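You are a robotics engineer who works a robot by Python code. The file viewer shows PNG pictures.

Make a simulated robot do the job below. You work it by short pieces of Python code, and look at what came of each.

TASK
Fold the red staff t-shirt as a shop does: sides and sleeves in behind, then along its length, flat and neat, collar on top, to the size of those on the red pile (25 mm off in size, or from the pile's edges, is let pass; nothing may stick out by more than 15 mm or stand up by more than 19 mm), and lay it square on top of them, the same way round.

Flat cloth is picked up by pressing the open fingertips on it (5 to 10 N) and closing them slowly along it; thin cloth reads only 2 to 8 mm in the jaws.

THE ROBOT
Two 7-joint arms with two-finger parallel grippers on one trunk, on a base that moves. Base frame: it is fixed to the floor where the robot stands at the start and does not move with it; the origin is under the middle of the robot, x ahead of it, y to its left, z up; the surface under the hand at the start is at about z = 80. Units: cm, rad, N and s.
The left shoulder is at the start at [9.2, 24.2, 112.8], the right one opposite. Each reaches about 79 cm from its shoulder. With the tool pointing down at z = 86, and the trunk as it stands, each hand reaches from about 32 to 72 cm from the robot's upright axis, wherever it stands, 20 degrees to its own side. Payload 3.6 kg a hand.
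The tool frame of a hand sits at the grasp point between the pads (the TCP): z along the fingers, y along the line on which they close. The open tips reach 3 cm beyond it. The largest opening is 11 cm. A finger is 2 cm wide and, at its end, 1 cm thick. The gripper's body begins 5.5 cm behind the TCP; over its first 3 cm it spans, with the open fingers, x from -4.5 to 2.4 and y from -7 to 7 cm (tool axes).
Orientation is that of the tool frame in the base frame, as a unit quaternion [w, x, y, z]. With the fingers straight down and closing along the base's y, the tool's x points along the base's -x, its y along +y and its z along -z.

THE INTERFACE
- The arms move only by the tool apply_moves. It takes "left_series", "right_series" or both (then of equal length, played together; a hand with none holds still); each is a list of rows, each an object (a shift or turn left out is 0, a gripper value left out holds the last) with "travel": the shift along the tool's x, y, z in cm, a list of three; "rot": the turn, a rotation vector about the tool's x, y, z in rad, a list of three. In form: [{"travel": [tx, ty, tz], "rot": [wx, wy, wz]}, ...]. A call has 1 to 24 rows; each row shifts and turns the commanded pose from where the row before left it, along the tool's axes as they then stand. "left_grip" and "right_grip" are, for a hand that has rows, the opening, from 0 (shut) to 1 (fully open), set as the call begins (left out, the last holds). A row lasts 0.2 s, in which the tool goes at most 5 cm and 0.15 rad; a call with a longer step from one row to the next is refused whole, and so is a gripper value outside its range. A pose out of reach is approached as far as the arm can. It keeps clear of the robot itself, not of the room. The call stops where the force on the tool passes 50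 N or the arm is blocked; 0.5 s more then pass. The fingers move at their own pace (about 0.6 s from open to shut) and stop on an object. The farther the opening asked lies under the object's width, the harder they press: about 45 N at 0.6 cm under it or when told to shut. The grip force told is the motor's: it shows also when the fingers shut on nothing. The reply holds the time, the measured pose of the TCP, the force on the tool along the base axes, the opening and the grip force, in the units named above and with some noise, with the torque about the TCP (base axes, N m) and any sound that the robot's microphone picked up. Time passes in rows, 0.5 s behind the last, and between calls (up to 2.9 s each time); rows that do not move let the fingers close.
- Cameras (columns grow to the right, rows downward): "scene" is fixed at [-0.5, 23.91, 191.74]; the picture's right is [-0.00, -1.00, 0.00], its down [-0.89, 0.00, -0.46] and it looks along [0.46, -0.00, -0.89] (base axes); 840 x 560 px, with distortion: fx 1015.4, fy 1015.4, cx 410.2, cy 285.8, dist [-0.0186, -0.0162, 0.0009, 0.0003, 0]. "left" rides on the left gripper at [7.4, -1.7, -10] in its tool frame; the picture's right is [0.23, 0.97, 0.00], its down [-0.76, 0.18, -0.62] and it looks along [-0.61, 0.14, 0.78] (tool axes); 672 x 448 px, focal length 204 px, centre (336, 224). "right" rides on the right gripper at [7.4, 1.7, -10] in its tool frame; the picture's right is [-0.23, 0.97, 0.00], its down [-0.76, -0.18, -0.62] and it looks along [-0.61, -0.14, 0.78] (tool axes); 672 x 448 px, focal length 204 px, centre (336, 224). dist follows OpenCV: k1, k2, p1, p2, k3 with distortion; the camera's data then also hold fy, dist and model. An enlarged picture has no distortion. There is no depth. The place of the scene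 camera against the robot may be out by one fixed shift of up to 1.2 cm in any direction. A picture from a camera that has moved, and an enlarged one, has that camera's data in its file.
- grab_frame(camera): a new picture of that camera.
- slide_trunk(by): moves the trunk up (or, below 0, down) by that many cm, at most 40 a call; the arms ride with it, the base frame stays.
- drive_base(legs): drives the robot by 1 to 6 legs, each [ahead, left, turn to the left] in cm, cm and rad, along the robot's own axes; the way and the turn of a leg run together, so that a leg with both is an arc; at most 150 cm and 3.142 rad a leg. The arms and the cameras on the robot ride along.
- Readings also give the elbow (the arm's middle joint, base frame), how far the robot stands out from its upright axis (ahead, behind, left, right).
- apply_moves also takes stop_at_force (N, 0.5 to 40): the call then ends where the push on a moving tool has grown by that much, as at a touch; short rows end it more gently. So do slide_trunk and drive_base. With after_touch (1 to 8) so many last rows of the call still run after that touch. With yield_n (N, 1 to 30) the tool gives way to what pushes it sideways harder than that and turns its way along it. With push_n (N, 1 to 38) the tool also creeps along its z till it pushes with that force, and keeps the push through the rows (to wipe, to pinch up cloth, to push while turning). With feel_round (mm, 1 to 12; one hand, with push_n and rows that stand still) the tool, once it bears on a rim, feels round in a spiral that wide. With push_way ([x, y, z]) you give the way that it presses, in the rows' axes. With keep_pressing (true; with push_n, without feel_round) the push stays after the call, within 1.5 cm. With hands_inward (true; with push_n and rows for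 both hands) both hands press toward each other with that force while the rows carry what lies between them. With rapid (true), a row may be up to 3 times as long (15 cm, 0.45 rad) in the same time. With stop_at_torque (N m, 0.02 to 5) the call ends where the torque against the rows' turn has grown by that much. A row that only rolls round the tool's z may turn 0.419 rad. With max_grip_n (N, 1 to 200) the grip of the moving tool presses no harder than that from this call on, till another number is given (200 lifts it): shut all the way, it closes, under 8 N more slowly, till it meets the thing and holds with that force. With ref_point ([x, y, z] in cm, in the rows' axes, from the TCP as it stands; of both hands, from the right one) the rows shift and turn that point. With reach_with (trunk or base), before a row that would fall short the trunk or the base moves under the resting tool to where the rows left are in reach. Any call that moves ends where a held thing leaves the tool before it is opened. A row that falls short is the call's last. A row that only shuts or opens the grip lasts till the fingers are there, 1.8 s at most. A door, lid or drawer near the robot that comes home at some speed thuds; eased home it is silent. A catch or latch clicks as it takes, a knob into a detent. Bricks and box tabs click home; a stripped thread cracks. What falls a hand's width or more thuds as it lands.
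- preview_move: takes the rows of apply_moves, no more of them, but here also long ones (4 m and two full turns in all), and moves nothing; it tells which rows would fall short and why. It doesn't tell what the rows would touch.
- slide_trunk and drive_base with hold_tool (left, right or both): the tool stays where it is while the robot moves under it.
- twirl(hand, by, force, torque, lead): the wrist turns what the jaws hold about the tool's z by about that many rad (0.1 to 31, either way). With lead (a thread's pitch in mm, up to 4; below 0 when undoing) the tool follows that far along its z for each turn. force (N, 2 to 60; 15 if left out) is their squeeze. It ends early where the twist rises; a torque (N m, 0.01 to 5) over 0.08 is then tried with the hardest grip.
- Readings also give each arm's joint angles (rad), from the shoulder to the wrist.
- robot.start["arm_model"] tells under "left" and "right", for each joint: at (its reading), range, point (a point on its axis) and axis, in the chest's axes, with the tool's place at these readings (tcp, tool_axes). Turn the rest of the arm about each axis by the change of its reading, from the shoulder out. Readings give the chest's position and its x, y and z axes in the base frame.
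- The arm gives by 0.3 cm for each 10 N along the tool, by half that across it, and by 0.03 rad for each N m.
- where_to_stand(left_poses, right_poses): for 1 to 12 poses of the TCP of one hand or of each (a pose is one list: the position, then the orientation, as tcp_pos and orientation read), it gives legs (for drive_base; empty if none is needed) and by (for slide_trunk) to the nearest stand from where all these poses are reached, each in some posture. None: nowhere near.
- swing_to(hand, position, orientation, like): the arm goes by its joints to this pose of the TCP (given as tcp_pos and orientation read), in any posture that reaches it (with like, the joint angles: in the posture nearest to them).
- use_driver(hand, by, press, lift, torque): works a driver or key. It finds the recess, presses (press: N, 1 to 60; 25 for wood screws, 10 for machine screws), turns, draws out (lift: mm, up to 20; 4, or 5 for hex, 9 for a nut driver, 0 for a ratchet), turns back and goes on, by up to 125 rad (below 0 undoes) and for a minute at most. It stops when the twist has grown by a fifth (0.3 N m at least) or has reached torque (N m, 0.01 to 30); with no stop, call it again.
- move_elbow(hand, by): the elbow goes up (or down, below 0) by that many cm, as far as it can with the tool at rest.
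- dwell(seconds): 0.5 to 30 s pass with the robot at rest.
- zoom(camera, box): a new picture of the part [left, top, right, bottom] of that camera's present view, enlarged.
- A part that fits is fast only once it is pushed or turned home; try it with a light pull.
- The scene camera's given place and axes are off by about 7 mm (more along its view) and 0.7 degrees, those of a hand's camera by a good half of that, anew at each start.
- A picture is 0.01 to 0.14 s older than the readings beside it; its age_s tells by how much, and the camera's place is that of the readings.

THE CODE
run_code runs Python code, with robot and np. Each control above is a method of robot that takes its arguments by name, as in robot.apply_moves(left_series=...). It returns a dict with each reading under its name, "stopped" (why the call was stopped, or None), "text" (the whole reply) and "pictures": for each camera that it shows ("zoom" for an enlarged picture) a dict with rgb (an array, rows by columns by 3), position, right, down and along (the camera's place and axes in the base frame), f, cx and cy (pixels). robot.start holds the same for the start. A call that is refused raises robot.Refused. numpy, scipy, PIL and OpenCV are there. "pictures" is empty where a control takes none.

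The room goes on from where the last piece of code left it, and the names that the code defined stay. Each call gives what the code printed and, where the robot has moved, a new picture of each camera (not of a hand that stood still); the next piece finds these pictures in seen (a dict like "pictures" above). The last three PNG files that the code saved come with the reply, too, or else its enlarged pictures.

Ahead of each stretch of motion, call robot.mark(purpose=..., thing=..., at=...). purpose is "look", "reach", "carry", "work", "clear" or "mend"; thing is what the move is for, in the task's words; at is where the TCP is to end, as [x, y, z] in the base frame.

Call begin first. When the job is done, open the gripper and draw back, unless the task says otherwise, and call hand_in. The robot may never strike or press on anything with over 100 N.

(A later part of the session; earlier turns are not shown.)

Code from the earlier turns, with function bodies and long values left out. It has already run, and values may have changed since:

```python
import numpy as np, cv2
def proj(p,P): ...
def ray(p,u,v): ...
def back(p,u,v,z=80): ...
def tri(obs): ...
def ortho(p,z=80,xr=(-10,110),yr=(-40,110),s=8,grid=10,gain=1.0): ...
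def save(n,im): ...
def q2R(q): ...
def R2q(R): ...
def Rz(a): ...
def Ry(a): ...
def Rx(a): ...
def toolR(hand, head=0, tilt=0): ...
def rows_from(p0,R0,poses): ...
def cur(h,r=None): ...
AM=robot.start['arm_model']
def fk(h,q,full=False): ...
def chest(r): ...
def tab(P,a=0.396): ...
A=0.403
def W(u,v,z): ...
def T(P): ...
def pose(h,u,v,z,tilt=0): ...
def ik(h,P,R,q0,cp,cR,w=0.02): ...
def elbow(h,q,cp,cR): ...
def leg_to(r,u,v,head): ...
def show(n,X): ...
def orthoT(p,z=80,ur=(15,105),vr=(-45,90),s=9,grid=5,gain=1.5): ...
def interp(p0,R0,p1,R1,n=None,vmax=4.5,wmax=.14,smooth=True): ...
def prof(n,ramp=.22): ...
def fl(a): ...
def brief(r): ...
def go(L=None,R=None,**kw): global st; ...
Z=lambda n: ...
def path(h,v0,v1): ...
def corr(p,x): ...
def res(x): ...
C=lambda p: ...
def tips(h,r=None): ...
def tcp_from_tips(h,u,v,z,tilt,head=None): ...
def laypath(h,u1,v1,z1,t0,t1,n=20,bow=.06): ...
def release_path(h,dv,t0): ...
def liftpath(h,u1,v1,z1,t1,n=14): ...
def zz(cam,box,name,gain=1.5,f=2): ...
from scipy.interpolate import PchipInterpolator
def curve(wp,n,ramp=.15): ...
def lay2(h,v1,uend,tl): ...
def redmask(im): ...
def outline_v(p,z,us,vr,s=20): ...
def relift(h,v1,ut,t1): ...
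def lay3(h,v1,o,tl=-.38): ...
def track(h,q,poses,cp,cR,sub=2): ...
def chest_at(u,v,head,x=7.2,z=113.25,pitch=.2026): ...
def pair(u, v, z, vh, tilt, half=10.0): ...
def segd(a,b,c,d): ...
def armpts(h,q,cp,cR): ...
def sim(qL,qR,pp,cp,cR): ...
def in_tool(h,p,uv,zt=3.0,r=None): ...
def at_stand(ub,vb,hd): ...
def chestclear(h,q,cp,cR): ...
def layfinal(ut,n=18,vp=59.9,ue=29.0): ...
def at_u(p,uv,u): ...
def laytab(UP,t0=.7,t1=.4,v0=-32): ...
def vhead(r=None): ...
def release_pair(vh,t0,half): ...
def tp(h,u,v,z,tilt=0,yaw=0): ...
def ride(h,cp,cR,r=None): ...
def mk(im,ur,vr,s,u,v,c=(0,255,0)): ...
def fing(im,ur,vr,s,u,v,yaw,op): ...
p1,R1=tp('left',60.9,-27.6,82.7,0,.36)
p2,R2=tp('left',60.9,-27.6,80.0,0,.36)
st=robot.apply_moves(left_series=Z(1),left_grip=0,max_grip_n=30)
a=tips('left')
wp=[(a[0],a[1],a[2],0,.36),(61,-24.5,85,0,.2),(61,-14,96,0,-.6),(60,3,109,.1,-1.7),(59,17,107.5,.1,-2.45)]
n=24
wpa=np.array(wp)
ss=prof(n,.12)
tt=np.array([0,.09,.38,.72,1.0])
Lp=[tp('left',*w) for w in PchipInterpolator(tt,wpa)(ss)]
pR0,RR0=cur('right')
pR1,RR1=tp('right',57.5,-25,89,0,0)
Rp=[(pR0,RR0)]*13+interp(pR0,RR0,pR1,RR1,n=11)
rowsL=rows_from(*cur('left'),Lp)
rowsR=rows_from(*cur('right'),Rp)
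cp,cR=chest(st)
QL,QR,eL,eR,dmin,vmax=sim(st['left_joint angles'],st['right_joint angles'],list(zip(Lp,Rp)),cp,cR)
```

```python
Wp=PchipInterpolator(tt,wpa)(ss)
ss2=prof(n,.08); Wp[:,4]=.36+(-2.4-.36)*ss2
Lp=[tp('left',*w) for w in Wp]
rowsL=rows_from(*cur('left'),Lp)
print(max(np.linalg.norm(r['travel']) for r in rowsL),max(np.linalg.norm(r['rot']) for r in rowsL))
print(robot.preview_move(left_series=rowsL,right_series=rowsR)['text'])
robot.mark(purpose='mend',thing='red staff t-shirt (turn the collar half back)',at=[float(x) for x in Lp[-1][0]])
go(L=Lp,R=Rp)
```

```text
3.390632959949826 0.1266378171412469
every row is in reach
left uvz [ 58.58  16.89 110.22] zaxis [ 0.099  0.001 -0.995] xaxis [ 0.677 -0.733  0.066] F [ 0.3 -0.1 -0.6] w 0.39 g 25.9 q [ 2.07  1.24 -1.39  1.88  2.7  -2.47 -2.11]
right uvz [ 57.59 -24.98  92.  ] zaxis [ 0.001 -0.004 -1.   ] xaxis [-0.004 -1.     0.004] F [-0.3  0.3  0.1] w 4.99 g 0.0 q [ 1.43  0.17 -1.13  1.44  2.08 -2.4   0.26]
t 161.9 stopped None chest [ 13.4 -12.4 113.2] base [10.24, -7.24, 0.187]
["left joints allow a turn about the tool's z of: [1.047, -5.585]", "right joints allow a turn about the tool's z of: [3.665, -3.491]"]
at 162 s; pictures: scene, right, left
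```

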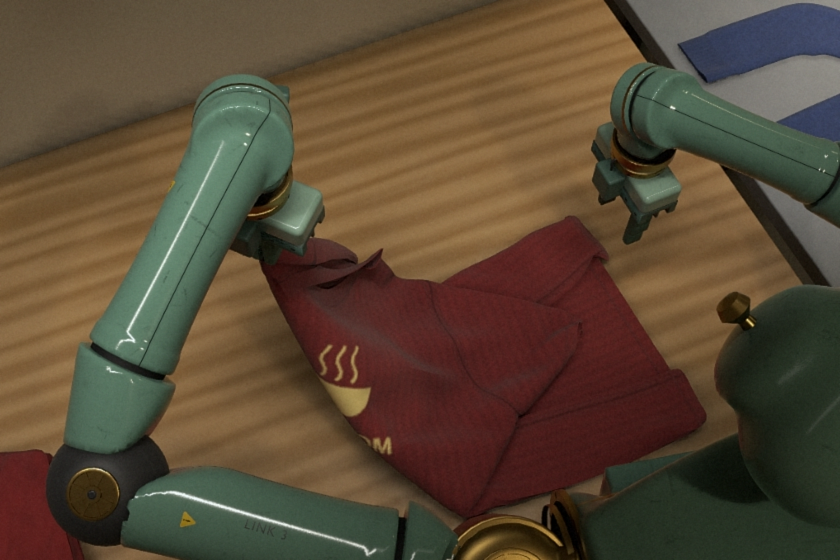

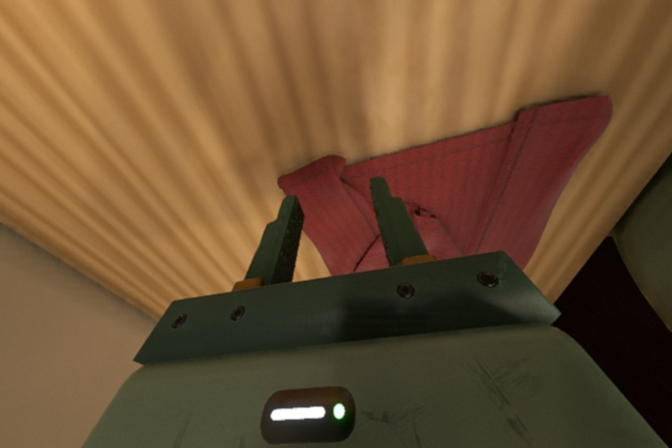

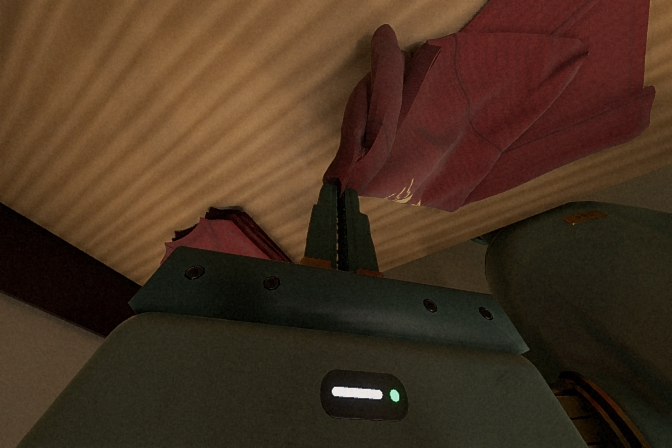

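```python
z1=zz('scene',[230,180,730,540],'z1.png',1.7,1.3)
im=orthoT(C(seen['scene']),81.2,(28,72),(-36,20),18,grid=2,gain=1.7); save('o.png',im)
z2=zz('right',[240,120,440,260],'z2.png',1.5,1.3)
```

```text
at 163 s; pictures: z1.png, o.png, z2.png
```

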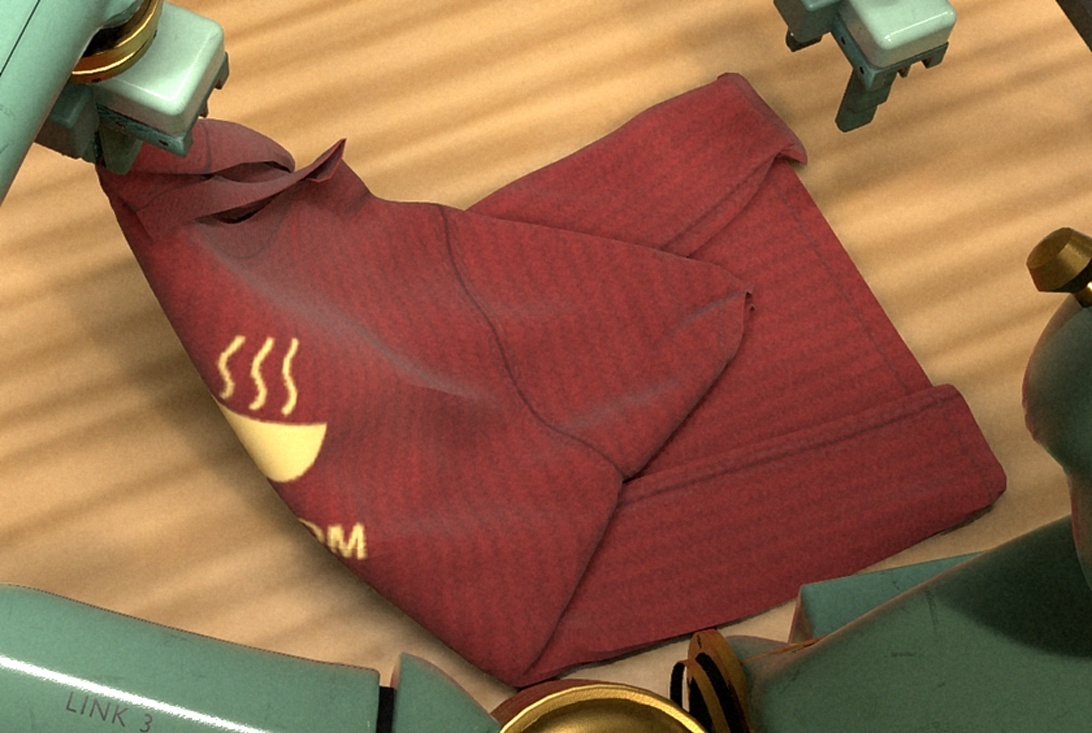

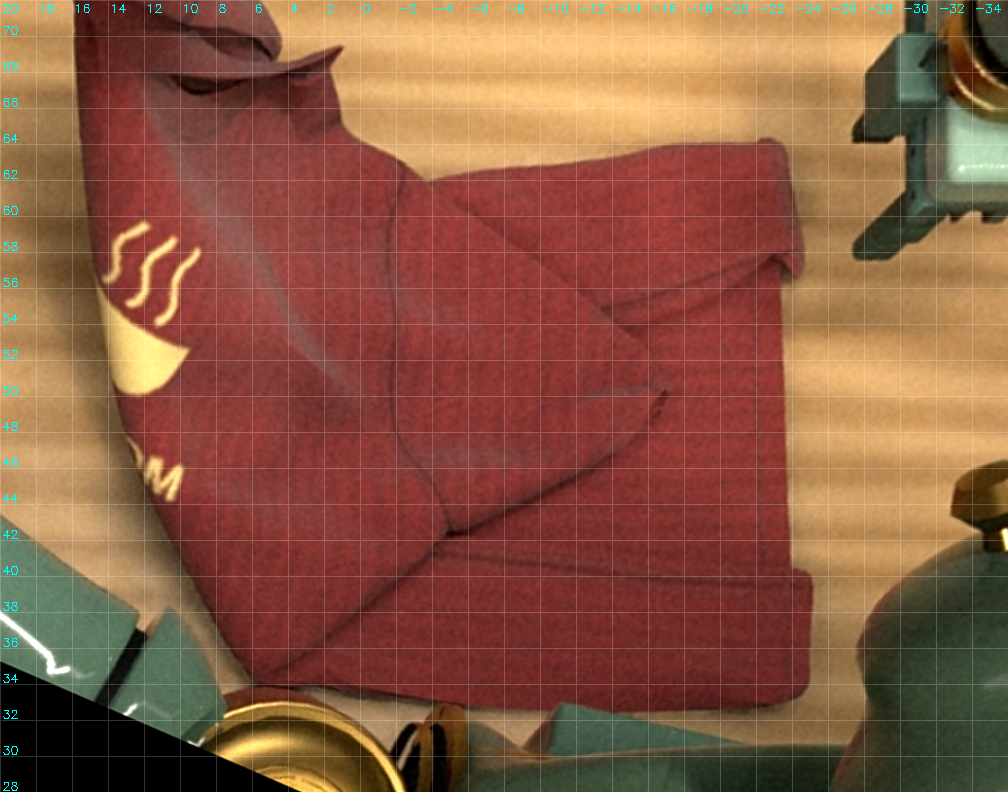

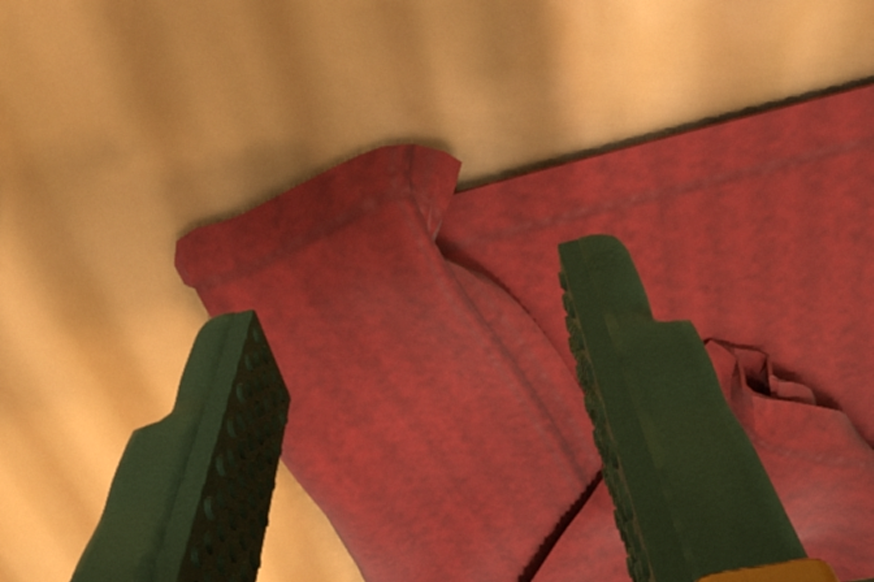

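```python
ur,vr,s=(50,70),(-30,-10),40
im=orthoT(z2,81.4,ur,vr,s,grid=1,gain=1.5); fing(im,ur,vr,s,60.6,-21.4,0,4.2); save('o.png',im)
im=orthoT(C(z1),81.4,ur,vr,s,grid=1,gain=1.7); fing(im,ur,vr,s,60.6,-21.4,0,4.2); save('o2.png',im)
```

```text
at 163 s; pictures: o.png, o2.png
```

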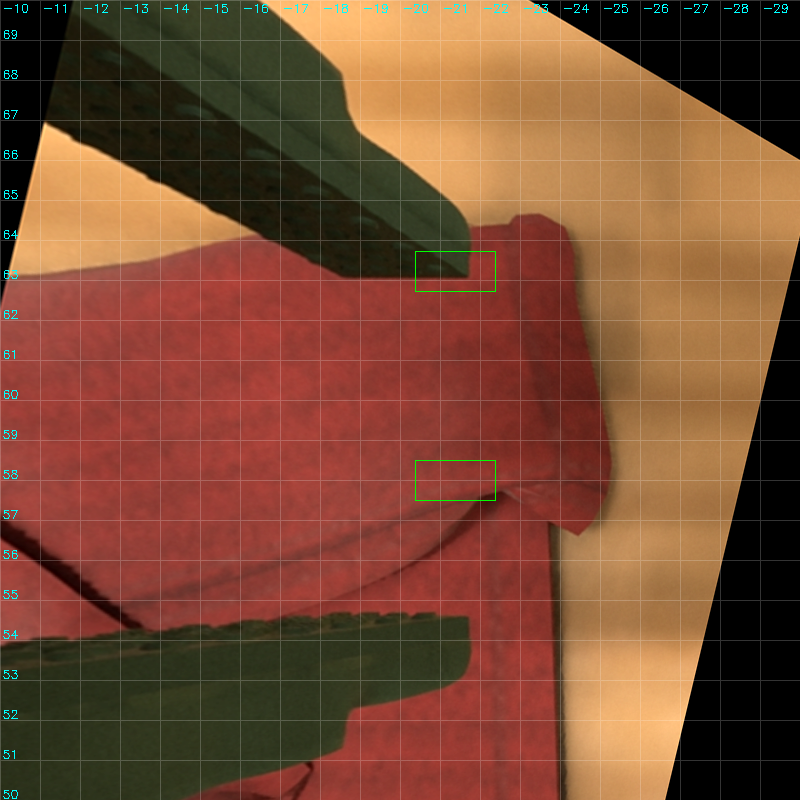

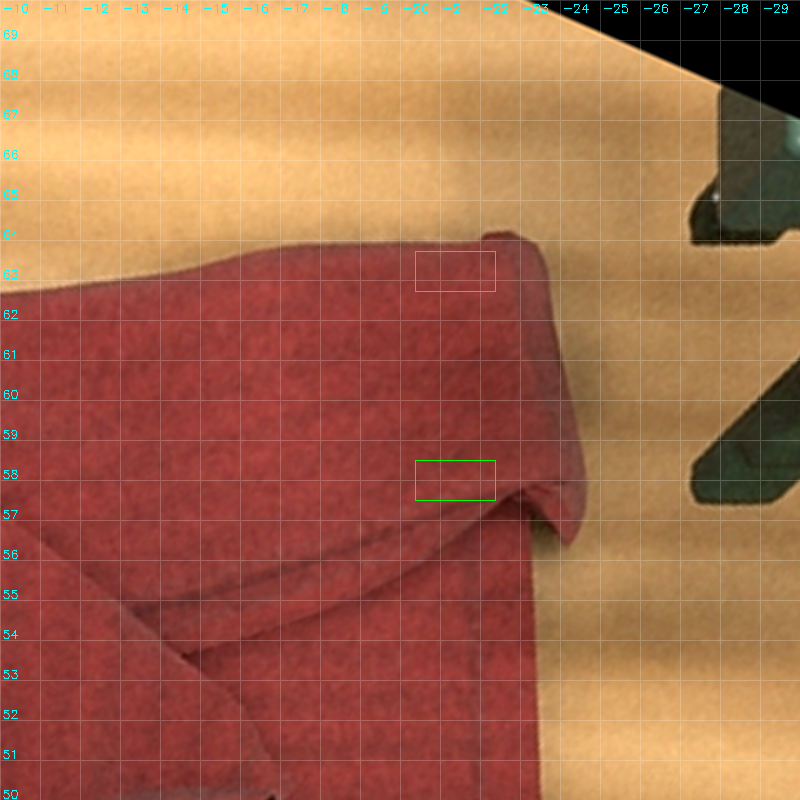

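```python
robot.mark(purpose='mend',thing='red staff t-shirt (far hem corner)',at=[float(x) for x in W(61,-21.5,83.8)])
a=tips('right')
wp=[(a[0],a[1],a[2],0,0),(60.7,-21.8,85.5,0,0),(61,-21.5,83.8,0,0),(61,-21.5,82.4,0,0)]
Rp=[tp('right',*w) for w in curve(wp,6,.3)]
go(R=Rp,right_grip=4.2/11)
p2,R2=tp('right',61,-21.5,80.0,0,0)
go(R=interp(*Rp[-1],p2,R2,n=5,smooth=False),stop_at_force=3)
st=robot.apply_moves(right_series=Z(6),push_n=7); brief(st)
z2=zz('right',[200,100,480,290],'z2.png',1.5,1.3)
```

```text
left uvz [ 58.56  16.98 110.24] zaxis [ 0.1    0.    -0.995] xaxis [ 0.678 -0.732  0.068] F [ 0.3  0.1 -0.8] w 0.39 g 25.3 q [ 2.07  1.24 -1.39  1.88  2.7  -2.48 -2.11]
right uvz [ 60.86 -21.43  85.45] zaxis [ 0.001 -0.002 -1.   ] xaxis [ 0.007 -1.     0.002] F [0.1 0.1 0.2] w 4.1 g 0.1 q [ 1.3  -0.03 -1.06  1.15  1.71 -2.25 -0.02]
t 164.2 stopped None chest [ 13.4 -12.4 113.2] base [10.24, -7.24, 0.187]
["right joints allow a turn about the tool's z of: [3.142, -2.967]"]
left uvz [ 58.52  16.99 110.24] zaxis [ 0.1    0.    -0.995] xaxis [ 0.678 -0.732  0.068] F [ 0.3  0.1 -0.8] w 0.39 g 26.0 q [ 2.07  1.24 -1.39  1.88  2.7  -2.48 -2.11]
right uvz [ 61.03 -21.5   83.77] zaxis [-0.002  0.003 -1.   ] xaxis [ 0.001 -1.    -0.003] F [0.7 0.1 1.8] w 4.1 g 0.0 q [ 1.27 -0.04 -1.05  1.11  1.65 -2.2  -0.07]
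t 165.8 stopped stopped in row 5 (right hand): the force on the tool changed by as much as was asked; the commanded pose now lies on the row's line, as far along as the tool got chest [ 13.4 -12.4 113.2] base [10.24, -7.24, 0.187]
["right joints allow a turn about the tool's z of: [3.142, -2.793]", "stopped in row 5 (right hand): the force on the tool changed by as much as was asked; the commanded pose now lies on the row's line, as far along as the tool got"]
left uvz [ 58.53  17.01 110.24] zaxis [ 0.1    0.    -0.995] xaxis [ 0.678 -0.732  0.068] F [ 0.4  0.2 -0.8] w 0.39 g 25.7 q [ 2.07  1.24 -1.39  1.88  2.7  -2.48 -2.11]
right uvz [ 61.06 -21.5   83.67] zaxis [ 0.001  0.003 -1.   ] xaxis [ 0.001 -1.    -0.003] F [1.4 0.4 6.1] w 4.1 g 0.1 q [ 1.27 -0.04 -1.05  1.11  1.65 -2.19 -0.08]
t 167.4 stopped None chest [ 13.4 -12.4 113.2] base [10.24, -7.24, 0.187]
["right joints allow a turn about the tool's z of: [3.142, -2.793]"]
at 167 s; pictures: scene, right, z2.png
```

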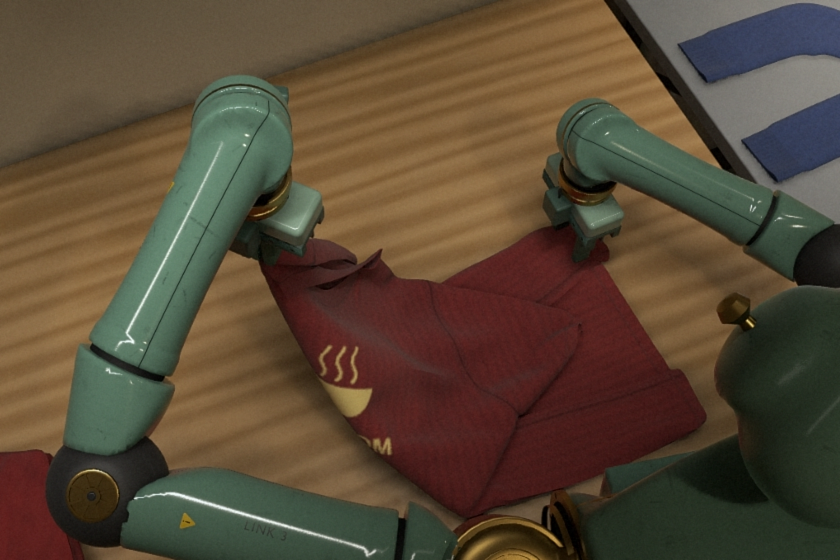

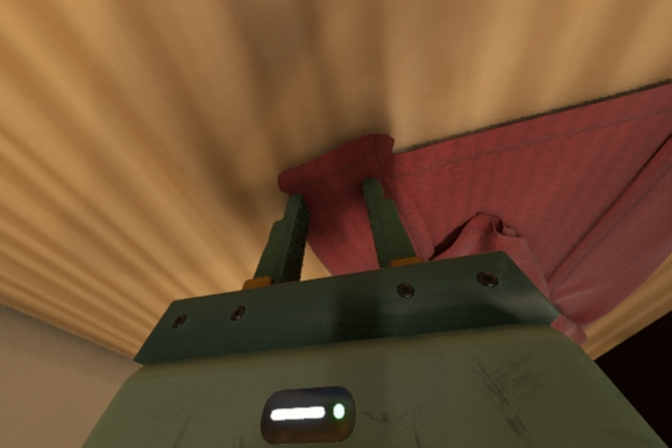

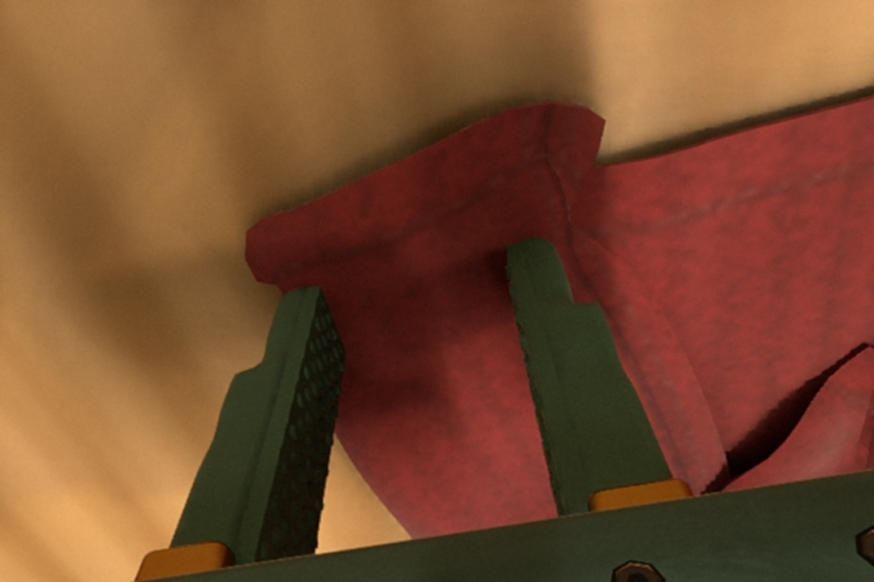

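```python
st=robot.apply_moves(right_series=Z(10),push_n=7,right_grip=0,max_grip_n=7); brief(st)
st=robot.apply_moves(right_series=Z(1),right_grip=0,max_grip_n=30); brief(st)
z2=zz('right',[200,100,480,290],'z2.png',1.5,1.3)
```

```text
left uvz [ 58.49  16.99 110.25] zaxis [ 0.1    0.    -0.995] xaxis [ 0.677 -0.733  0.068] F [ 0.2  0.1 -0.7] w 0.39 g 25.8 q [ 2.07  1.24 -1.39  1.88  2.7  -2.48 -2.11]
right uvz [ 61.04 -21.49  83.67] zaxis [ 0.003  0.007 -1.   ] xaxis [-0.002 -1.    -0.007] F [-0.6  1.1  6.1] w 0.59 g 9.5 q [ 1.27 -0.03 -1.05  1.12  1.64 -2.18 -0.08]
t 172.0 stopped None chest [ 13.4 -12.4 113.2] base [10.24, -7.24, 0.187]
["right joints allow a turn about the tool's z of: [3.142, -2.793]"]
left uvz [ 58.49  16.99 110.26] zaxis [ 0.1    0.    -0.995] xaxis [ 0.678 -0.732  0.068] F [ 0.2  0.  -0.7] w 0.39 g 26.0 q [ 2.07  1.24 -1.39  1.88  2.7  -2.48 -2.11]
right uvz [ 61.05 -21.49  83.67] zaxis [-0.001  0.004 -1.   ] xaxis [-0.002 -1.    -0.004] F [-0.6  1.1  6.4] w 0.51 g 26.2 q [ 1.27 -0.04 -1.05  1.11  1.65 -2.19 -0.08]
t 172.9 stopped None chest [ 13.4 -12.4 113.2] base [10.24, -7.24, 0.187]
["right joints allow a turn about the tool's z of: [3.142, -2.793]"]
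at 173 s; pictures: scene, right, z2.png
```

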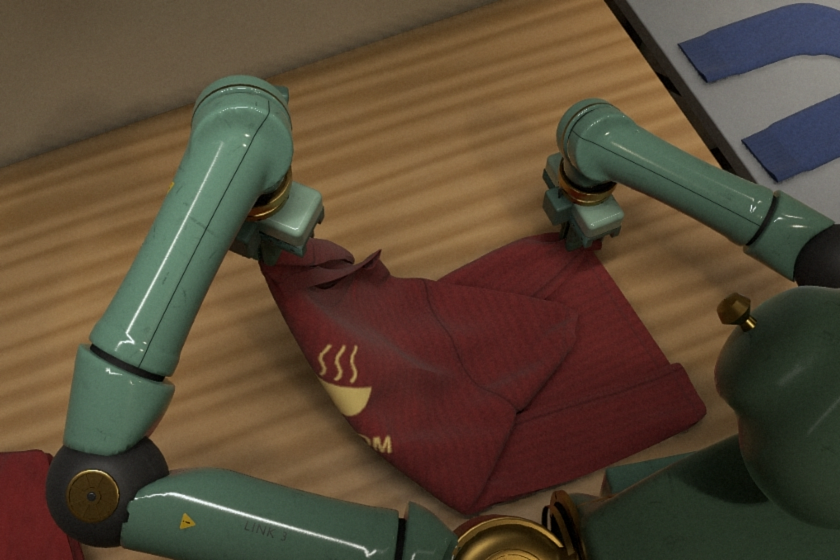

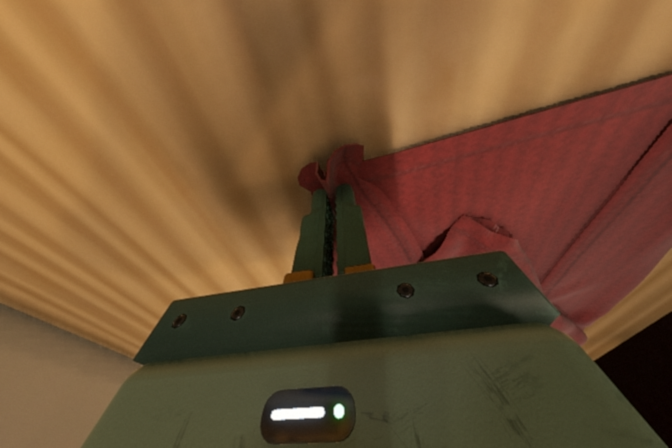

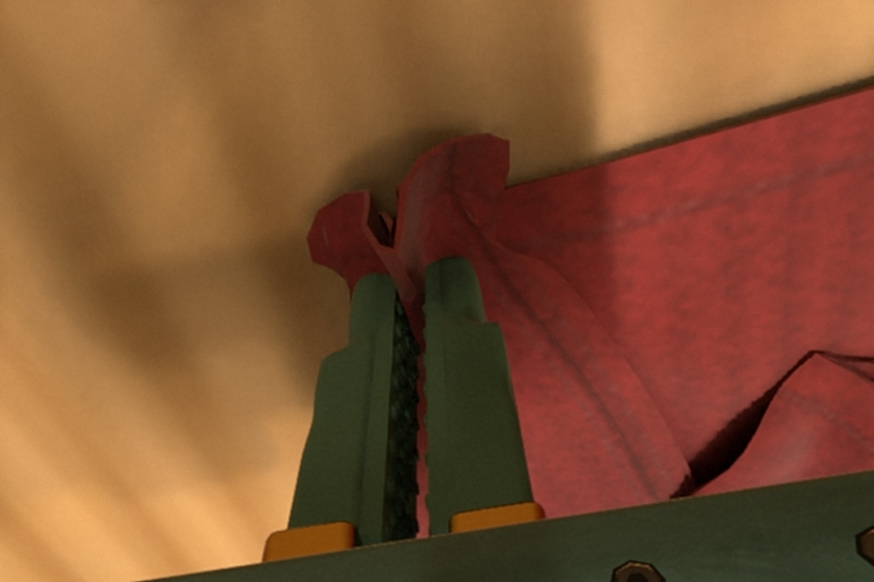

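```python
brief(st)
aL=tips('left');aR=tips('right')
def liftpp(n=22,uL=66,vL=27,vR=-32,z=130.5,tilt=.85,yawL=-2.9):
    wl=np.array([(aL[0],aL[1],aL[2],.1,-2.4),(60,23.5,112,.25,-2.55),(62.5,26,121,.55,-2.75),(uL,vL,z,tilt,yawL)])
    wr=np.array([(aR[0],aR[1],aR[2],0,0),(61,-25,98,.25,0),(62.5,-30,116,.55,0),(uL,vR,z-.8,tilt,0)])
    t=np.array([0,.35,.7,1]); s=prof(n,.18)
    return [tp('left',*w) for w in PchipInterpolator(t,wl)(s)],[tp('right',*w) for w in PchipInterpolator(t,wr)(s)]
Lp,Rp=liftpp()
print([round(float(np.linalg.norm(l[0]+3*l[1][:,2]-r[0]-3*r[1][:,2])),1) for l,r in zip(Lp,Rp)])
cp,cR=chest(st)
QL,QR,eL,eR,dmin,vmax=sim(st['left_joint angles'],st['right_joint angles'],list(zip(Lp,Rp)),cp,cR)
print(eL,eR,dmin,vmax);print(np.round(QL[::3],2));print(np.round(QR[::3],2))
print(robot.preview_move(left_series=rows_from(*cur('left'),Lp),right_series=rows_from(*cur('right'),Rp))['text'])
# drive with the tools held
qL,qR=QL[-1],QR[-1]
for s in np.linspace(0,1,8)[1:]:
    cp2,cR2=chest_at(6+(4-6)*s,-11+(-2.5+11)*s,-.216*(1-s))
    a,b,eL,eR,dmin,vmax=sim(qL,qR,[(Lp[-1],Rp[-1])],cp2,cR2); qL,qR=a[-1],b[-1]
print(np.round(qL,2),np.round(qR,2),eL,eR)
def laypp(u0=66,ue=41,n=24,vL=28.5,vR=-33.5):
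    wp=[(u0,130.5,.85),(u0+6,126,.85),(u0+5,119,.8),(62,106,.65),(51,93,.52),(ue,82,.45)]
    c=curve([(a,0,b,t) for a,b,t in wp],n)
    return [tp('left',w[0],vL,w[2],w[3],-2.9) for w in c],[tp('right',w[0],vR,w[2],w[3],0) for w in c]
L2,R2=laypp()
a,b,eL,eR,dmin,vmax=sim(qL,qR,list(zip(L2,R2)),cp2,cR2); print(eL,eR,dmin,vmax);print(np.round(a[::3],2),np.round(a[-1],2));print(np.round(b[::3],2))
```

```text
left uvz [ 58.49  16.99 110.26] zaxis [ 0.1    0.    -0.995] xaxis [ 0.678 -0.732  0.068] F [ 0.2  0.  -0.7] w 0.39 g 26.0 q [ 2.07  1.24 -1.39  1.88  2.7  -2.48 -2.11]
right uvz [ 61.05 -21.49  83.67] zaxis [-0.001  0.004 -1.   ] xaxis [-0.002 -1.    -0.004] F [-0.6  1.1  6.4] w 0.51 g 26.2 q [ 1.27 -0.04 -1.05  1.11  1.65 -2.19 -0.08]
t 172.9 stopped None chest [ 13.4 -12.4 113.2] base [10.24, -7.24, 0.187]
["right joints allow a turn about the tool's z of: [3.142, -2.793]"]
[46.8, 46.9, 47.2, 47.6, 48.2, 48.9, 49.6, 50.3, 51.0, 51.9, 52.9, 53.9, 54.9, 55.8, 56.5, 57.1, 57.7, 58.2, 58.6, 58.9, 59.0, 59.0]
0.018747589747677186 0.018514616431003602 39.44638715863174 38.015509308875814
[[ 2.07  1.24 -1.38  1.88  2.7  -2.48 -2.12]
 [ 2.08  1.29 -1.36  1.86  2.71 -2.52 -2.2 ]
 [ 2.1   1.34 -1.3   1.82  2.7  -2.57 -2.34]
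 [ 2.12  1.35 -1.23  1.79  2.66 -2.59 -2.47]
 [ 2.14  1.33 -1.12  1.75  2.57 -2.59 -2.63]
 [ 2.14  1.29 -1.    1.7   2.45 -2.56 -2.81]
 [ 2.06  1.19 -0.77  1.62  2.29 -2.58 -2.96]
 [ 2.    1.12 -0.63  1.59  2.23 -2.64 -3.  ]]
[[ 1.28 -0.03 -1.06  1.12  1.65 -2.2  -0.07]
 [ 1.34  0.03 -1.05  1.29  1.77 -2.3   0.08]
 [ 1.47  0.13 -1.05  1.47  1.94 -2.4   0.24]
 [ 1.63  0.21 -1.02  1.57  2.06 -2.45  0.32]
 [ 1.77  0.26 -0.96  1.58  2.11 -2.49  0.3 ]
 [ 1.88  0.25 -0.86  1.52  2.06 -2.52  0.22]
 [ 1.93  0.18 -0.72  1.4   1.86 -2.5   0.05]
 [ 1.96  0.14 -0.66  1.34  1.74 -2.46 -0.05]]
every row is in reach
[ 1.96  0.59 -0.64  1.45  1.92 -2.52 -3.  ] [ 1.9   0.56 -0.57  1.48  1.92 -2.59 -0.06] 0.0011669236074356992 0.0010009136202881973
2.7262435754687107 1.5305638075944235 61.00761486620512 41.32576957107639
[[ 1.89  0.52 -0.47  1.42  1.89 -2.66 -3.  ]
 [ 1.75  0.3  -0.21  1.35  1.67 -2.85 -3.  ]
 [ 1.51  0.32 -0.16  1.55  1.68 -2.85 -3.  ]
 [ 1.27  0.47 -0.19  1.82  1.87 -2.85 -2.86]
 [ 1.03  0.65 -0.21  2.08  1.99 -2.78 -2.73]
 [ 0.73  0.69 -0.11  2.3   1.97 -2.74 -2.71]
 [ 0.36  0.56  0.07  2.47  1.82 -2.76 -2.83]
 [ 0.14  0.42  0.13  2.51  1.71 -2.78 -2.94]] [ 0.11  0.42  0.13  2.51  1.7  -2.78 -2.94]
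[[ 1.91  0.55 -0.53  1.42  1.89 -2.59 -0.13]
 [ 1.79  0.44 -0.42  1.3   1.53 -2.38 -0.42]
 [ 1.55  0.53 -0.41  1.54  1.59 -2.39 -0.31]
 [ 1.35  0.68 -0.43  1.82  1.78 -2.45 -0.11]
 [ 1.11  0.83 -0.4   2.08  1.85 -2.4   0.01]
 [ 0.81  0.94 -0.31  2.3   1.78 -2.3   0.03]
 [ 0.39  0.97 -0.14  2.47  1.59 -2.16 -0.04]
 [ 0.02  0.84  0.01  2.51  1.38 -2.06 -0.23]]
at 173 s; pictures: scene
```

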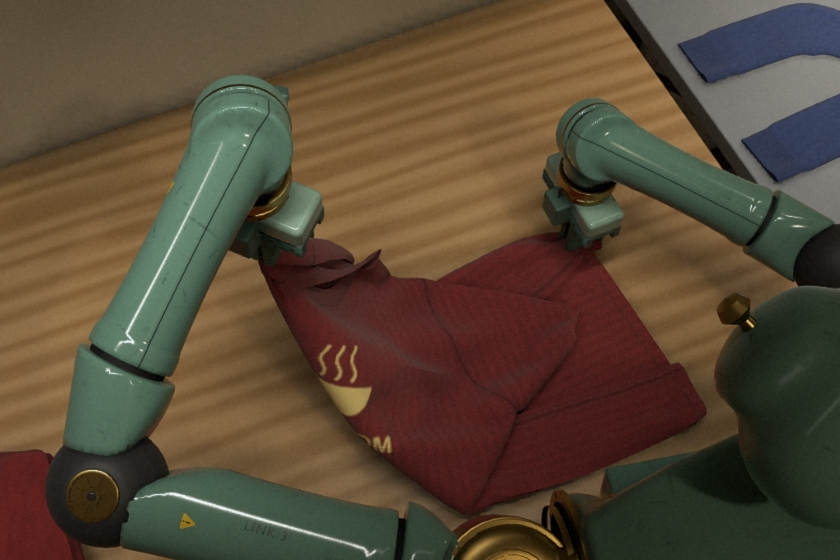

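```python
def liftpp(n=24,uL=50,vL=27,vR=-32,z=134,tilt=.7,yawL=-2.7):
    wl=np.array([(aL[0],aL[1],aL[2],.1,-2.4),(57,23.5,113,.2,-2.5),(53.5,26,123.5,.45,-2.6),(uL,vL,z,tilt,yawL)])
    wr=np.array([(aR[0],aR[1],aR[2],0,0),(58,-25,99,.2,0),(53.5,-30,118.5,.45,0),(uL,vR,z-.8,tilt,0)])
    t=np.array([0,.35,.7,1]); s=prof(n,.18)
    return [tp('left',*w) for w in PchipInterpolator(t,wl)(s)],[tp('right',*w) for w in PchipInterpolator(t,wr)(s)]
def hold2(u,z,tilt,vL=28.5,vR=-33.5,yawL=-2.7,du=0,dz=0):
    return tp('left',u,vL,z,tilt,yawL),tp('right',u+du,vR,z+dz,tilt,0)
cp,cR=chest(st)
for uL,tilt in [(50,.7),(47,.6),(47,.45)]:
    Lp,Rp=liftpp(uL=uL,tilt=tilt)
    QL,QR,eL,eR,dmin,vmax=sim(st['left_joint angles'],st['right_joint angles'],list(zip(Lp,Rp)),cp,cR)
    print(uL,tilt,'lift',round(eL,2),round(eR,2),np.round(QL[-1],2),np.round(QR[-1],2))
    c=curve([(uL,0,134,tilt),(uL+3,0,129,tilt),(60,0,116,.45),(69,0,107,.35)],14)
    pp=[hold2(w[0],w[2],w[3]) for w in c]
    QL,QR,eL,eR,dmin,vmax=sim(QL[-1],QR[-1],pp,cp,cR)
    print('   out',round(eL,2),round(eR,2),np.round(QL[-1],2),np.round(QR[-1],2))
    c=curve([(69,0,107,.35),(62,0,101,.3),(52,0,90,.3),(42,0,81.8,.38)],14)
    pp=[hold2(w[0],w[2],w[3]) for w in c]
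    QL,QR,eL,eR,dmin,vmax=sim(QL[-1],QR[-1],pp,cp,cR)
    print('   back',round(eL,2),round(eR,2),np.round(QL[-1],2),np.round(QR[-1],2))
    print(robot.preview_move(left_series=rows_from(*cur('left'),Lp),right_series=rows_from(*cur('right'),Rp))['text'])
```

```text
50 0.7 lift 3.49 0.02 [ 2.91  1.34 -1.43  1.78  2.86 -2.77 -2.46] [ 2.37  0.45 -1.01  1.63  2.63 -2.59  0.48]
   out 3.36 0.01 [ 1.47  1.23 -0.66  1.55  2.17 -2.37 -3.  ] [ 1.63  0.08 -0.68  1.14  1.78 -2.55 -0.1 ]
   back 2.99 0.01 [-0.24  0.37  0.88  2.51  1.98 -2.75 -2.99] [ 0.65  0.62 -0.84  2.44  1.44 -2.41  0.27]
left hand would fall short: row 13, 14, 15, 16, 17, 18, 19, 20, 22 (row 13: joint 1, 5 at its end (1 is at the shoulder); short by 0.9 cm and 0.017 rad; another posture of the arm reaches the last pose; with reach_with the robot looks for a place from which the rows are in reach)
47 0.6 lift 6.74 0.02 [ 2.87  1.37 -1.37  1.84  2.85 -2.76 -2.45] [ 2.48  0.49 -1.1   1.61  2.82 -2.59  0.51]
   out 6.51 0.01 [ 1.46  1.22 -0.65  1.55  2.17 -2.38 -3.  ] [ 1.63  0.08 -0.68  1.14  1.78 -2.55 -0.1 ]
   back 2.99 0.01 [-0.24  0.37  0.88  2.51  1.98 -2.75 -2.99] [ 0.64  0.61 -0.84  2.44  1.44 -2.41  0.27]
left hand would fall short: row 14, 15, 16, 17, 18, 19, 20, 21, 22, 23 (row 14: joint 1, 5 at its end (1 is at the shoulder); short by 1.9 cm and 0.035 rad; another posture of the arm reaches the last pose; with reach_with the robot looks for a place from which the rows are in reach)
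47 0.45 lift 8.73 0.92 [ 2.89  1.33 -1.45  1.77  2.86 -2.74 -2.47] [ 2.79  0.5  -1.6   1.47  2.85 -2.17  0.04]
   out 8.49 0.9 [ 1.47  1.23 -0.66  1.55  2.17 -2.37 -3.  ] [ 2.07  0.28 -1.59  1.14  2.14 -1.77 -0.37]
   back 2.99 0.01 [-0.24  0.37  0.88  2.51  1.98 -2.75 -2.99] [ 1.69  0.78 -1.94  2.44  1.28 -1.59  0.49]
left hand would fall short: row 14, 15, 16, 17, 18, 19, 20, 21, 22, 23 (row 14: joint 1, 5 at its end (1 is at the shoulder); short by 0.7 cm and 0.017 rad; another posture of the arm reaches the last pose; with reach_with the robot looks for a place from which the rows are in reach)
right hand would fall short: row 23 (row 23: joint 5 at its end (1 is at the shoulder); short by 0.8 cm and 0.0 rad; another posture of the arm reaches the last pose; with reach_with the robot looks for a place from which the rows are in reach)
at 173 s; pictures: scene
```

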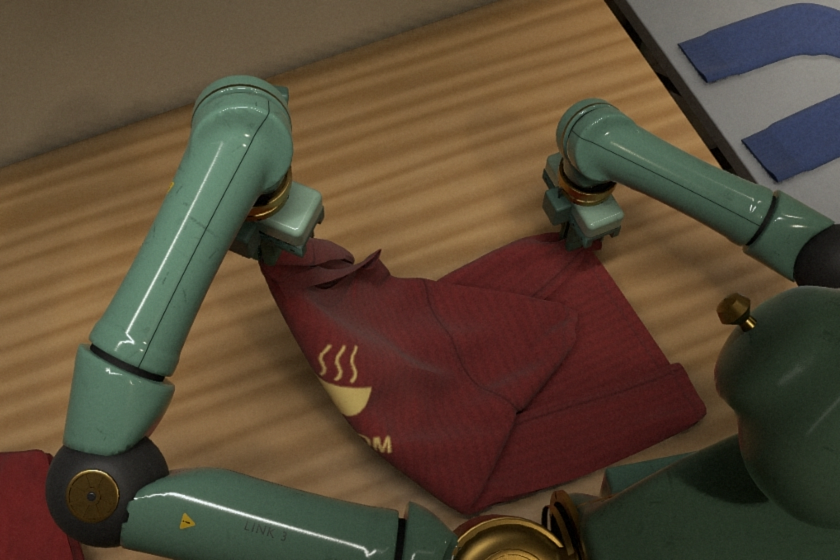

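```python
def liftpp(n=24,uL=56,vL=26,vR=-33,z=134,tilt=.85,yawL=-2.65):
    wl=np.array([(aL[0],aL[1],aL[2],.1,-2.4),(58.5,23,113,.3,-2.5),(uL+1,vL-1,123.5,.6,-2.6),(uL,vL,z,tilt,yawL)])
    wr=np.array([(aR[0],aR[1],aR[2],0,0),(59.5,-25.5,99,.3,0),(uL+1,vR+2,118.5,.6,0),(uL,vR,z-.8,tilt,0)])
    t=np.array([0,.35,.7,1]); s=prof(n,.18)
    return [tp('left',*w) for w in PchipInterpolator(t,wl)(s)],[tp('right',*w) for w in PchipInterpolator(t,wr)(s)]
cp,cR=chest(st)
for uL,tilt,ub,yw in [(55,.85,7,-2.65),(57,.85,7,-2.65),(57,.85,9,-2.65),(57,.75,9,-2.6),(55,1.0,7,-2.6)]:
    Lp,Rp=liftpp(uL=uL,tilt=tilt,yawL=yw)
    QL,QR,eL,eR,dmin,vmax=sim(st['left_joint angles'],st['right_joint angles'],list(zip(Lp,Rp)),cp,cR)
    print(uL,tilt,ub,'lift',round(eL,2),round(eR,2),np.round(QL[-1],2),np.round(QR[-1],2))
    qL,qR=QL[-1],QR[-1];em=0
    for s in np.linspace(0,1,8)[1:]:
        cp2,cR2=chest_at(6+(ub-6)*s,-11+(-3.5+11)*s,-.216*(1-s))
        a,b,eL,eR,dmin,vmax=sim(qL,qR,[(Lp[-1],Rp[-1])],cp2,cR2); qL,qR=a[-1],b[-1];em=max(em,eL,eR)
    print('   drive',round(em,2),np.round(qL,2),np.round(qR,2))
    uB=ub+68
    c=curve([(uL,0,134,tilt),(uL+2,0,129,tilt),(uB-9,0,116,.6),(uB,0,107,.5)],14)
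    pp=[hold2(w[0],w[2],w[3],27.5,-34.5,yw) for w in c]
    QL,QR,eL,eR,dmin,vmax=sim(qL,qR,pp,cp2,cR2)
    print('   out',round(eL,2),round(eR,2),np.round(QL[-1],2),np.round(QR[-1],2))
    c=curve([(uB,0,107,.5),(uB-7,0,101,.4),(uB-17,0,90,.35),(uB-27,0,81.8,.38)],14)
    pp=[hold2(w[0],w[2],w[3],27.5,-34.5,yw) for w in c]
    QL,QR,eL,eR,dmin,vmax=sim(QL[-1],QR[-1],pp,cp2,cR2)
    print('   back',round(eL,2),round(eR,2),np.round(QL[-1],2),np.round(QR[-1],2))
    print(robot.preview_move(left_series=rows_from(*cur('left'),Lp),right_series=rows_from(*cur('right'),Rp))['text'][:150])
```

```text
55 0.85 7 lift 0.02 0.02 [ 2.63  1.27 -1.17  1.76  2.79 -2.86 -2.34] [ 2.19  0.4  -0.85  1.64  2.3  -2.57  0.36]
   drive 0.0 [ 2.34  0.89 -0.97  1.78  2.54 -2.61 -2.34] [ 2.29  0.89 -0.91  1.81  2.56 -2.66  0.37]
   out 0.0 0.02 [ 1.5   0.52 -0.54  1.34  1.66 -2.37 -2.99] [ 1.48  0.49 -0.48  1.34  1.64 -2.42 -0.34]
   back 0.02 0.02 [ 0.23  1.03 -0.25  2.41  1.38 -1.91 -2.79] [ 0.18  0.91 -0.16  2.41  1.4  -2.04 -0.17]
every row is in reach
57 0.85 7 lift 0.02 0.02 [ 2.52  1.24 -1.07  1.72  2.7  -2.82 -2.41] [ 2.15  0.36 -0.82  1.58  2.23 -2.58  0.3 ]
   drive 0.0 [ 2.29  0.85 -0.93  1.73  2.47 -2.61 -2.38] [ 2.24  0.85 -0.88  1.76  2.49 -2.66  0.32]
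   out 0.0 0.02 [ 1.49  0.51 -0.52  1.34  1.65 -2.39 -2.99] [ 1.48  0.49 -0.48  1.34  1.64 -2.42 -0.34]
   back 0.02 0.02 [ 0.21  0.98 -0.21  2.41  1.39 -1.96 -2.8 ] [ 0.18  0.9  -0.16  2.41  1.41 -2.05 -0.17]
every row is in reach
57 0.85 9 lift 0.02 0.02 [ 2.52  1.24 -1.07  1.72  2.7  -2.82 -2.41] [ 2.15  0.36 -0.82  1.58  2.23 -2.58  0.3 ]
   drive 0.0 [ 2.34  0.89 -0.97  1.78  2.53 -2.6  -2.34] [ 2.29  0.89 -0.92  1.81  2.55 -2.65  0.36]
   out 0.0 0.02 [ 1.5   0.52 -0.54  1.34  1.66 -2.37 -2.99] [ 1.49  0.5  -0.5   1.34  1.64 -2.4  -0.34]
   back 0.02 0.02 [ 0.23  1.03 -0.26  2.41  1.38 -1.91 -2.79] [ 0.2   0.95 -0.19  2.41  1.4  -2.   -0.16]
every row is in reach
57 0.75 9 lift 0.02 0.02 [ 2.7   1.2  -1.32  1.62  2.81 -2.86 -2.34] [ 2.22  0.34 -0.88  1.46  2.34 -2.6   0.29]
   drive 0.0 [ 2.45  0.87 -1.11  1.67  2.63 -2.6  -2.31] [ 2.38  0.87 -1.03  1.71  2.66 -2.68  0.37]
   out 0.02 0.02 [ 1.6   0.64 -0.78  1.34  1.73 -2.17 -2.97] [ 1.49  0.51 -0.52  1.34  1.65 -2.39 -0.34]
   back 0.01 0.02 [ 0.65  1.32 -0.81  2.41  1.3  -1.58 -2.65] [ 0.21  0.99 -0.22  2.41  1.39 -1.96 -0.15]
every row is in reach
55 1.0 7 lift 0.02 0.02 [ 2.4   1.33 -0.89  1.9   2.53 -2.65 -2.47] [ 2.09  0.41 -0.77  1.8   2.13 -2.55  0.36]
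   drive 0.0 [ 2.26  0.95 -0.89  1.92  2.32 -2.45 -2.38] [ 2.15  0.9  -0.74  1.95  2.39 -2.61  0.34]
   out 0.01 0.01 [ 1.62  0.65 -0.82  1.34  1.74 -2.14 -2.98] [ 1.47  0.48 -0.46  1.34  1.63 -2.44 -0.34]
   back 0.01 0.02 [ 0.71  1.33 -0.88  2.41  1.29 -1.56 -2.64] [ 0.17  0.85 -0.12  2.41  1.42 -2.11 -0.18]
every row is in reach
at 173 s; pictures: scene
```

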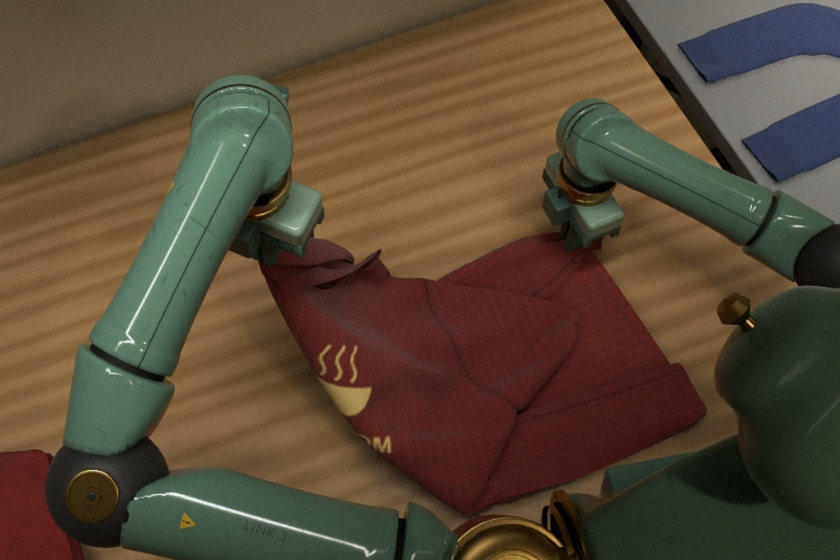

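```python
Lp,Rp=liftpp(uL=55,tilt=.9,yawL=-2.65)
print([round(float(np.linalg.norm(l[0]+3*l[1][:,2]-r[0]-3*r[1][:,2])),1) for l,r in zip(Lp,Rp)])
print(robot.preview_move(left_series=rows_from(*cur('left'),Lp),right_series=rows_from(*cur('right'),Rp))['text'][:150])
robot.mark(purpose='mend',thing='red staff t-shirt (lift by the side fold line)',at=[float(x) for x in Lp[-1][0]])
go(L=Lp,R=Rp)
```

```text
[46.8, 46.9, 47.1, 47.4, 47.9, 48.5, 49.2, 49.8, 50.5, 51.1, 52.0, 52.9, 53.9, 54.8, 55.6, 56.3, 56.8, 57.4, 57.9, 58.4, 58.7, 58.9, 59.0, 59.0]
every row is in reach
left uvz [ 52.73  25.99 135.82] zaxis [ 0.782 -0.001 -0.624] xaxis [ 0.293 -0.883  0.368] F [ 0.6 -0.1 -0.6] w 0.39 g 25.7 q [ 2.66  1.3  -1.21  1.81  2.64 -2.69 -2.49]
right uvz [ 52.67 -33.05 134.76] zaxis [ 0.782  0.001 -0.624] xaxis [ 0.001 -1.     0.   ] F [ 0.4  0.8 -0.5] w 0.47 g 25.3 q [ 2.22  0.46 -0.92  1.71  2.2  -2.4   0.26]
t 178.7 stopped None chest [ 13.4 -12.4 113.2] base [10.24, -7.24, 0.187]
["left joints allow a turn about the tool's z of: [0.524, -5.585]", "right joints allow a turn about the tool's z of: [3.142, -3.491]"]
at 179 s; pictures: scene, right, left
```

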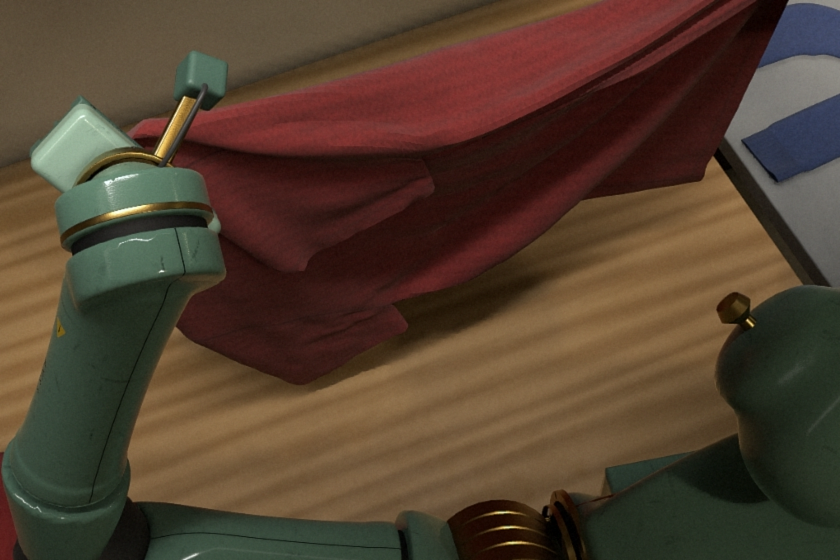

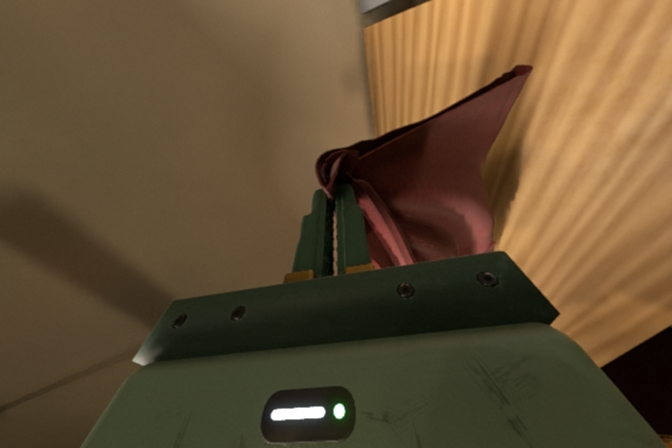

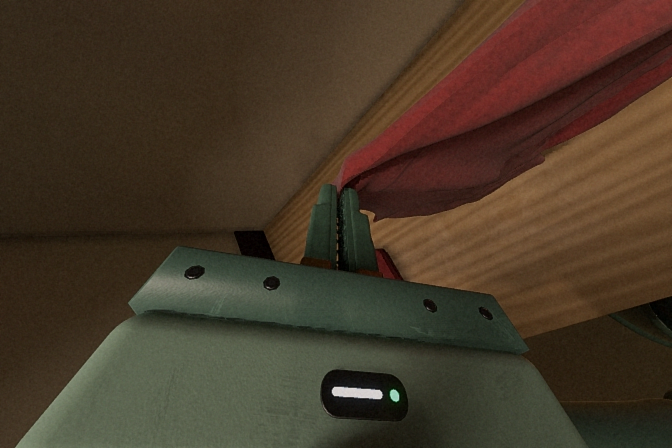

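```python
robot.mark(purpose='mend',thing='red staff t-shirt (square up to the table)',at=[float(x) for x in cur('left')[0]])
leg=leg_to(st,7,-3.5,A); print(leg)
st=robot.drive_base(legs=[leg],hold_tool='both'); brief(st)
print(tips('left'),tips('right'))
pp=[hold2(55,134,.9,26+.4*k,-33-.4*k,-2.65,0,-.8) for k in (1,2,3)]
pp+= [pp[-1]]*2
go(L=[p[0] for p in pp],R=[p[1] for p in pp])
```

```text
[-0.35690958824265223, 7.193322601827787, 0.21600000000000003]
left uvz [ 52.97  25.82 135.85] zaxis [ 0.784 -0.006 -0.621] xaxis [ 0.285 -0.885  0.368] F [ 0.6 -0.1 -1.1] w 0.39 g 25.1 q [ 2.42  0.95 -1.09  1.82  2.39 -2.38 -2.5 ]
right uvz [ 52.58 -33.26 134.74] zaxis [ 0.781  0.001 -0.625] xaxis [-0.002 -1.    -0.003] F [ 0.4  1.  -0.6] w 0.47 g 24.8 q [ 2.3   0.93 -0.96  1.86  2.42 -2.49  0.24]
t 181.3 stopped None chest [ 14.   -3.6 113.3] base [7.18, -0.69, 0.395]
[ 55.31865671  25.79673939 133.98669104] [ 54.92337938 -33.25351333 132.86647383]
left uvz [ 52.66  27.22 135.88] zaxis [ 0.781 -0.002 -0.625] xaxis [ 0.293 -0.882  0.369] F [ 0.8 -0.4 -0.7] w 0.39 g 26.3 q [ 2.42  0.98 -1.09  1.82  2.4  -2.39 -2.52]
right uvz [ 52.65 -34.14 135.02] zaxis [ 0.784 -0.001 -0.621] xaxis [-0.002 -1.    -0.001] F [ 0.1  1.  -0.5] w 0.47 g 25.1 q [ 2.32  0.96 -0.99  1.85  2.4  -2.44  0.18]
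t 182.7 stopped None chest [ 14.   -3.6 113.4] base [7.19, -0.69, 0.395]
["left joints allow a turn about the tool's z of: [0.698, -5.76]", "right joints allow a turn about the tool's z of: [3.142, -3.491]"]
at 183 s; pictures: scene, right, left
```

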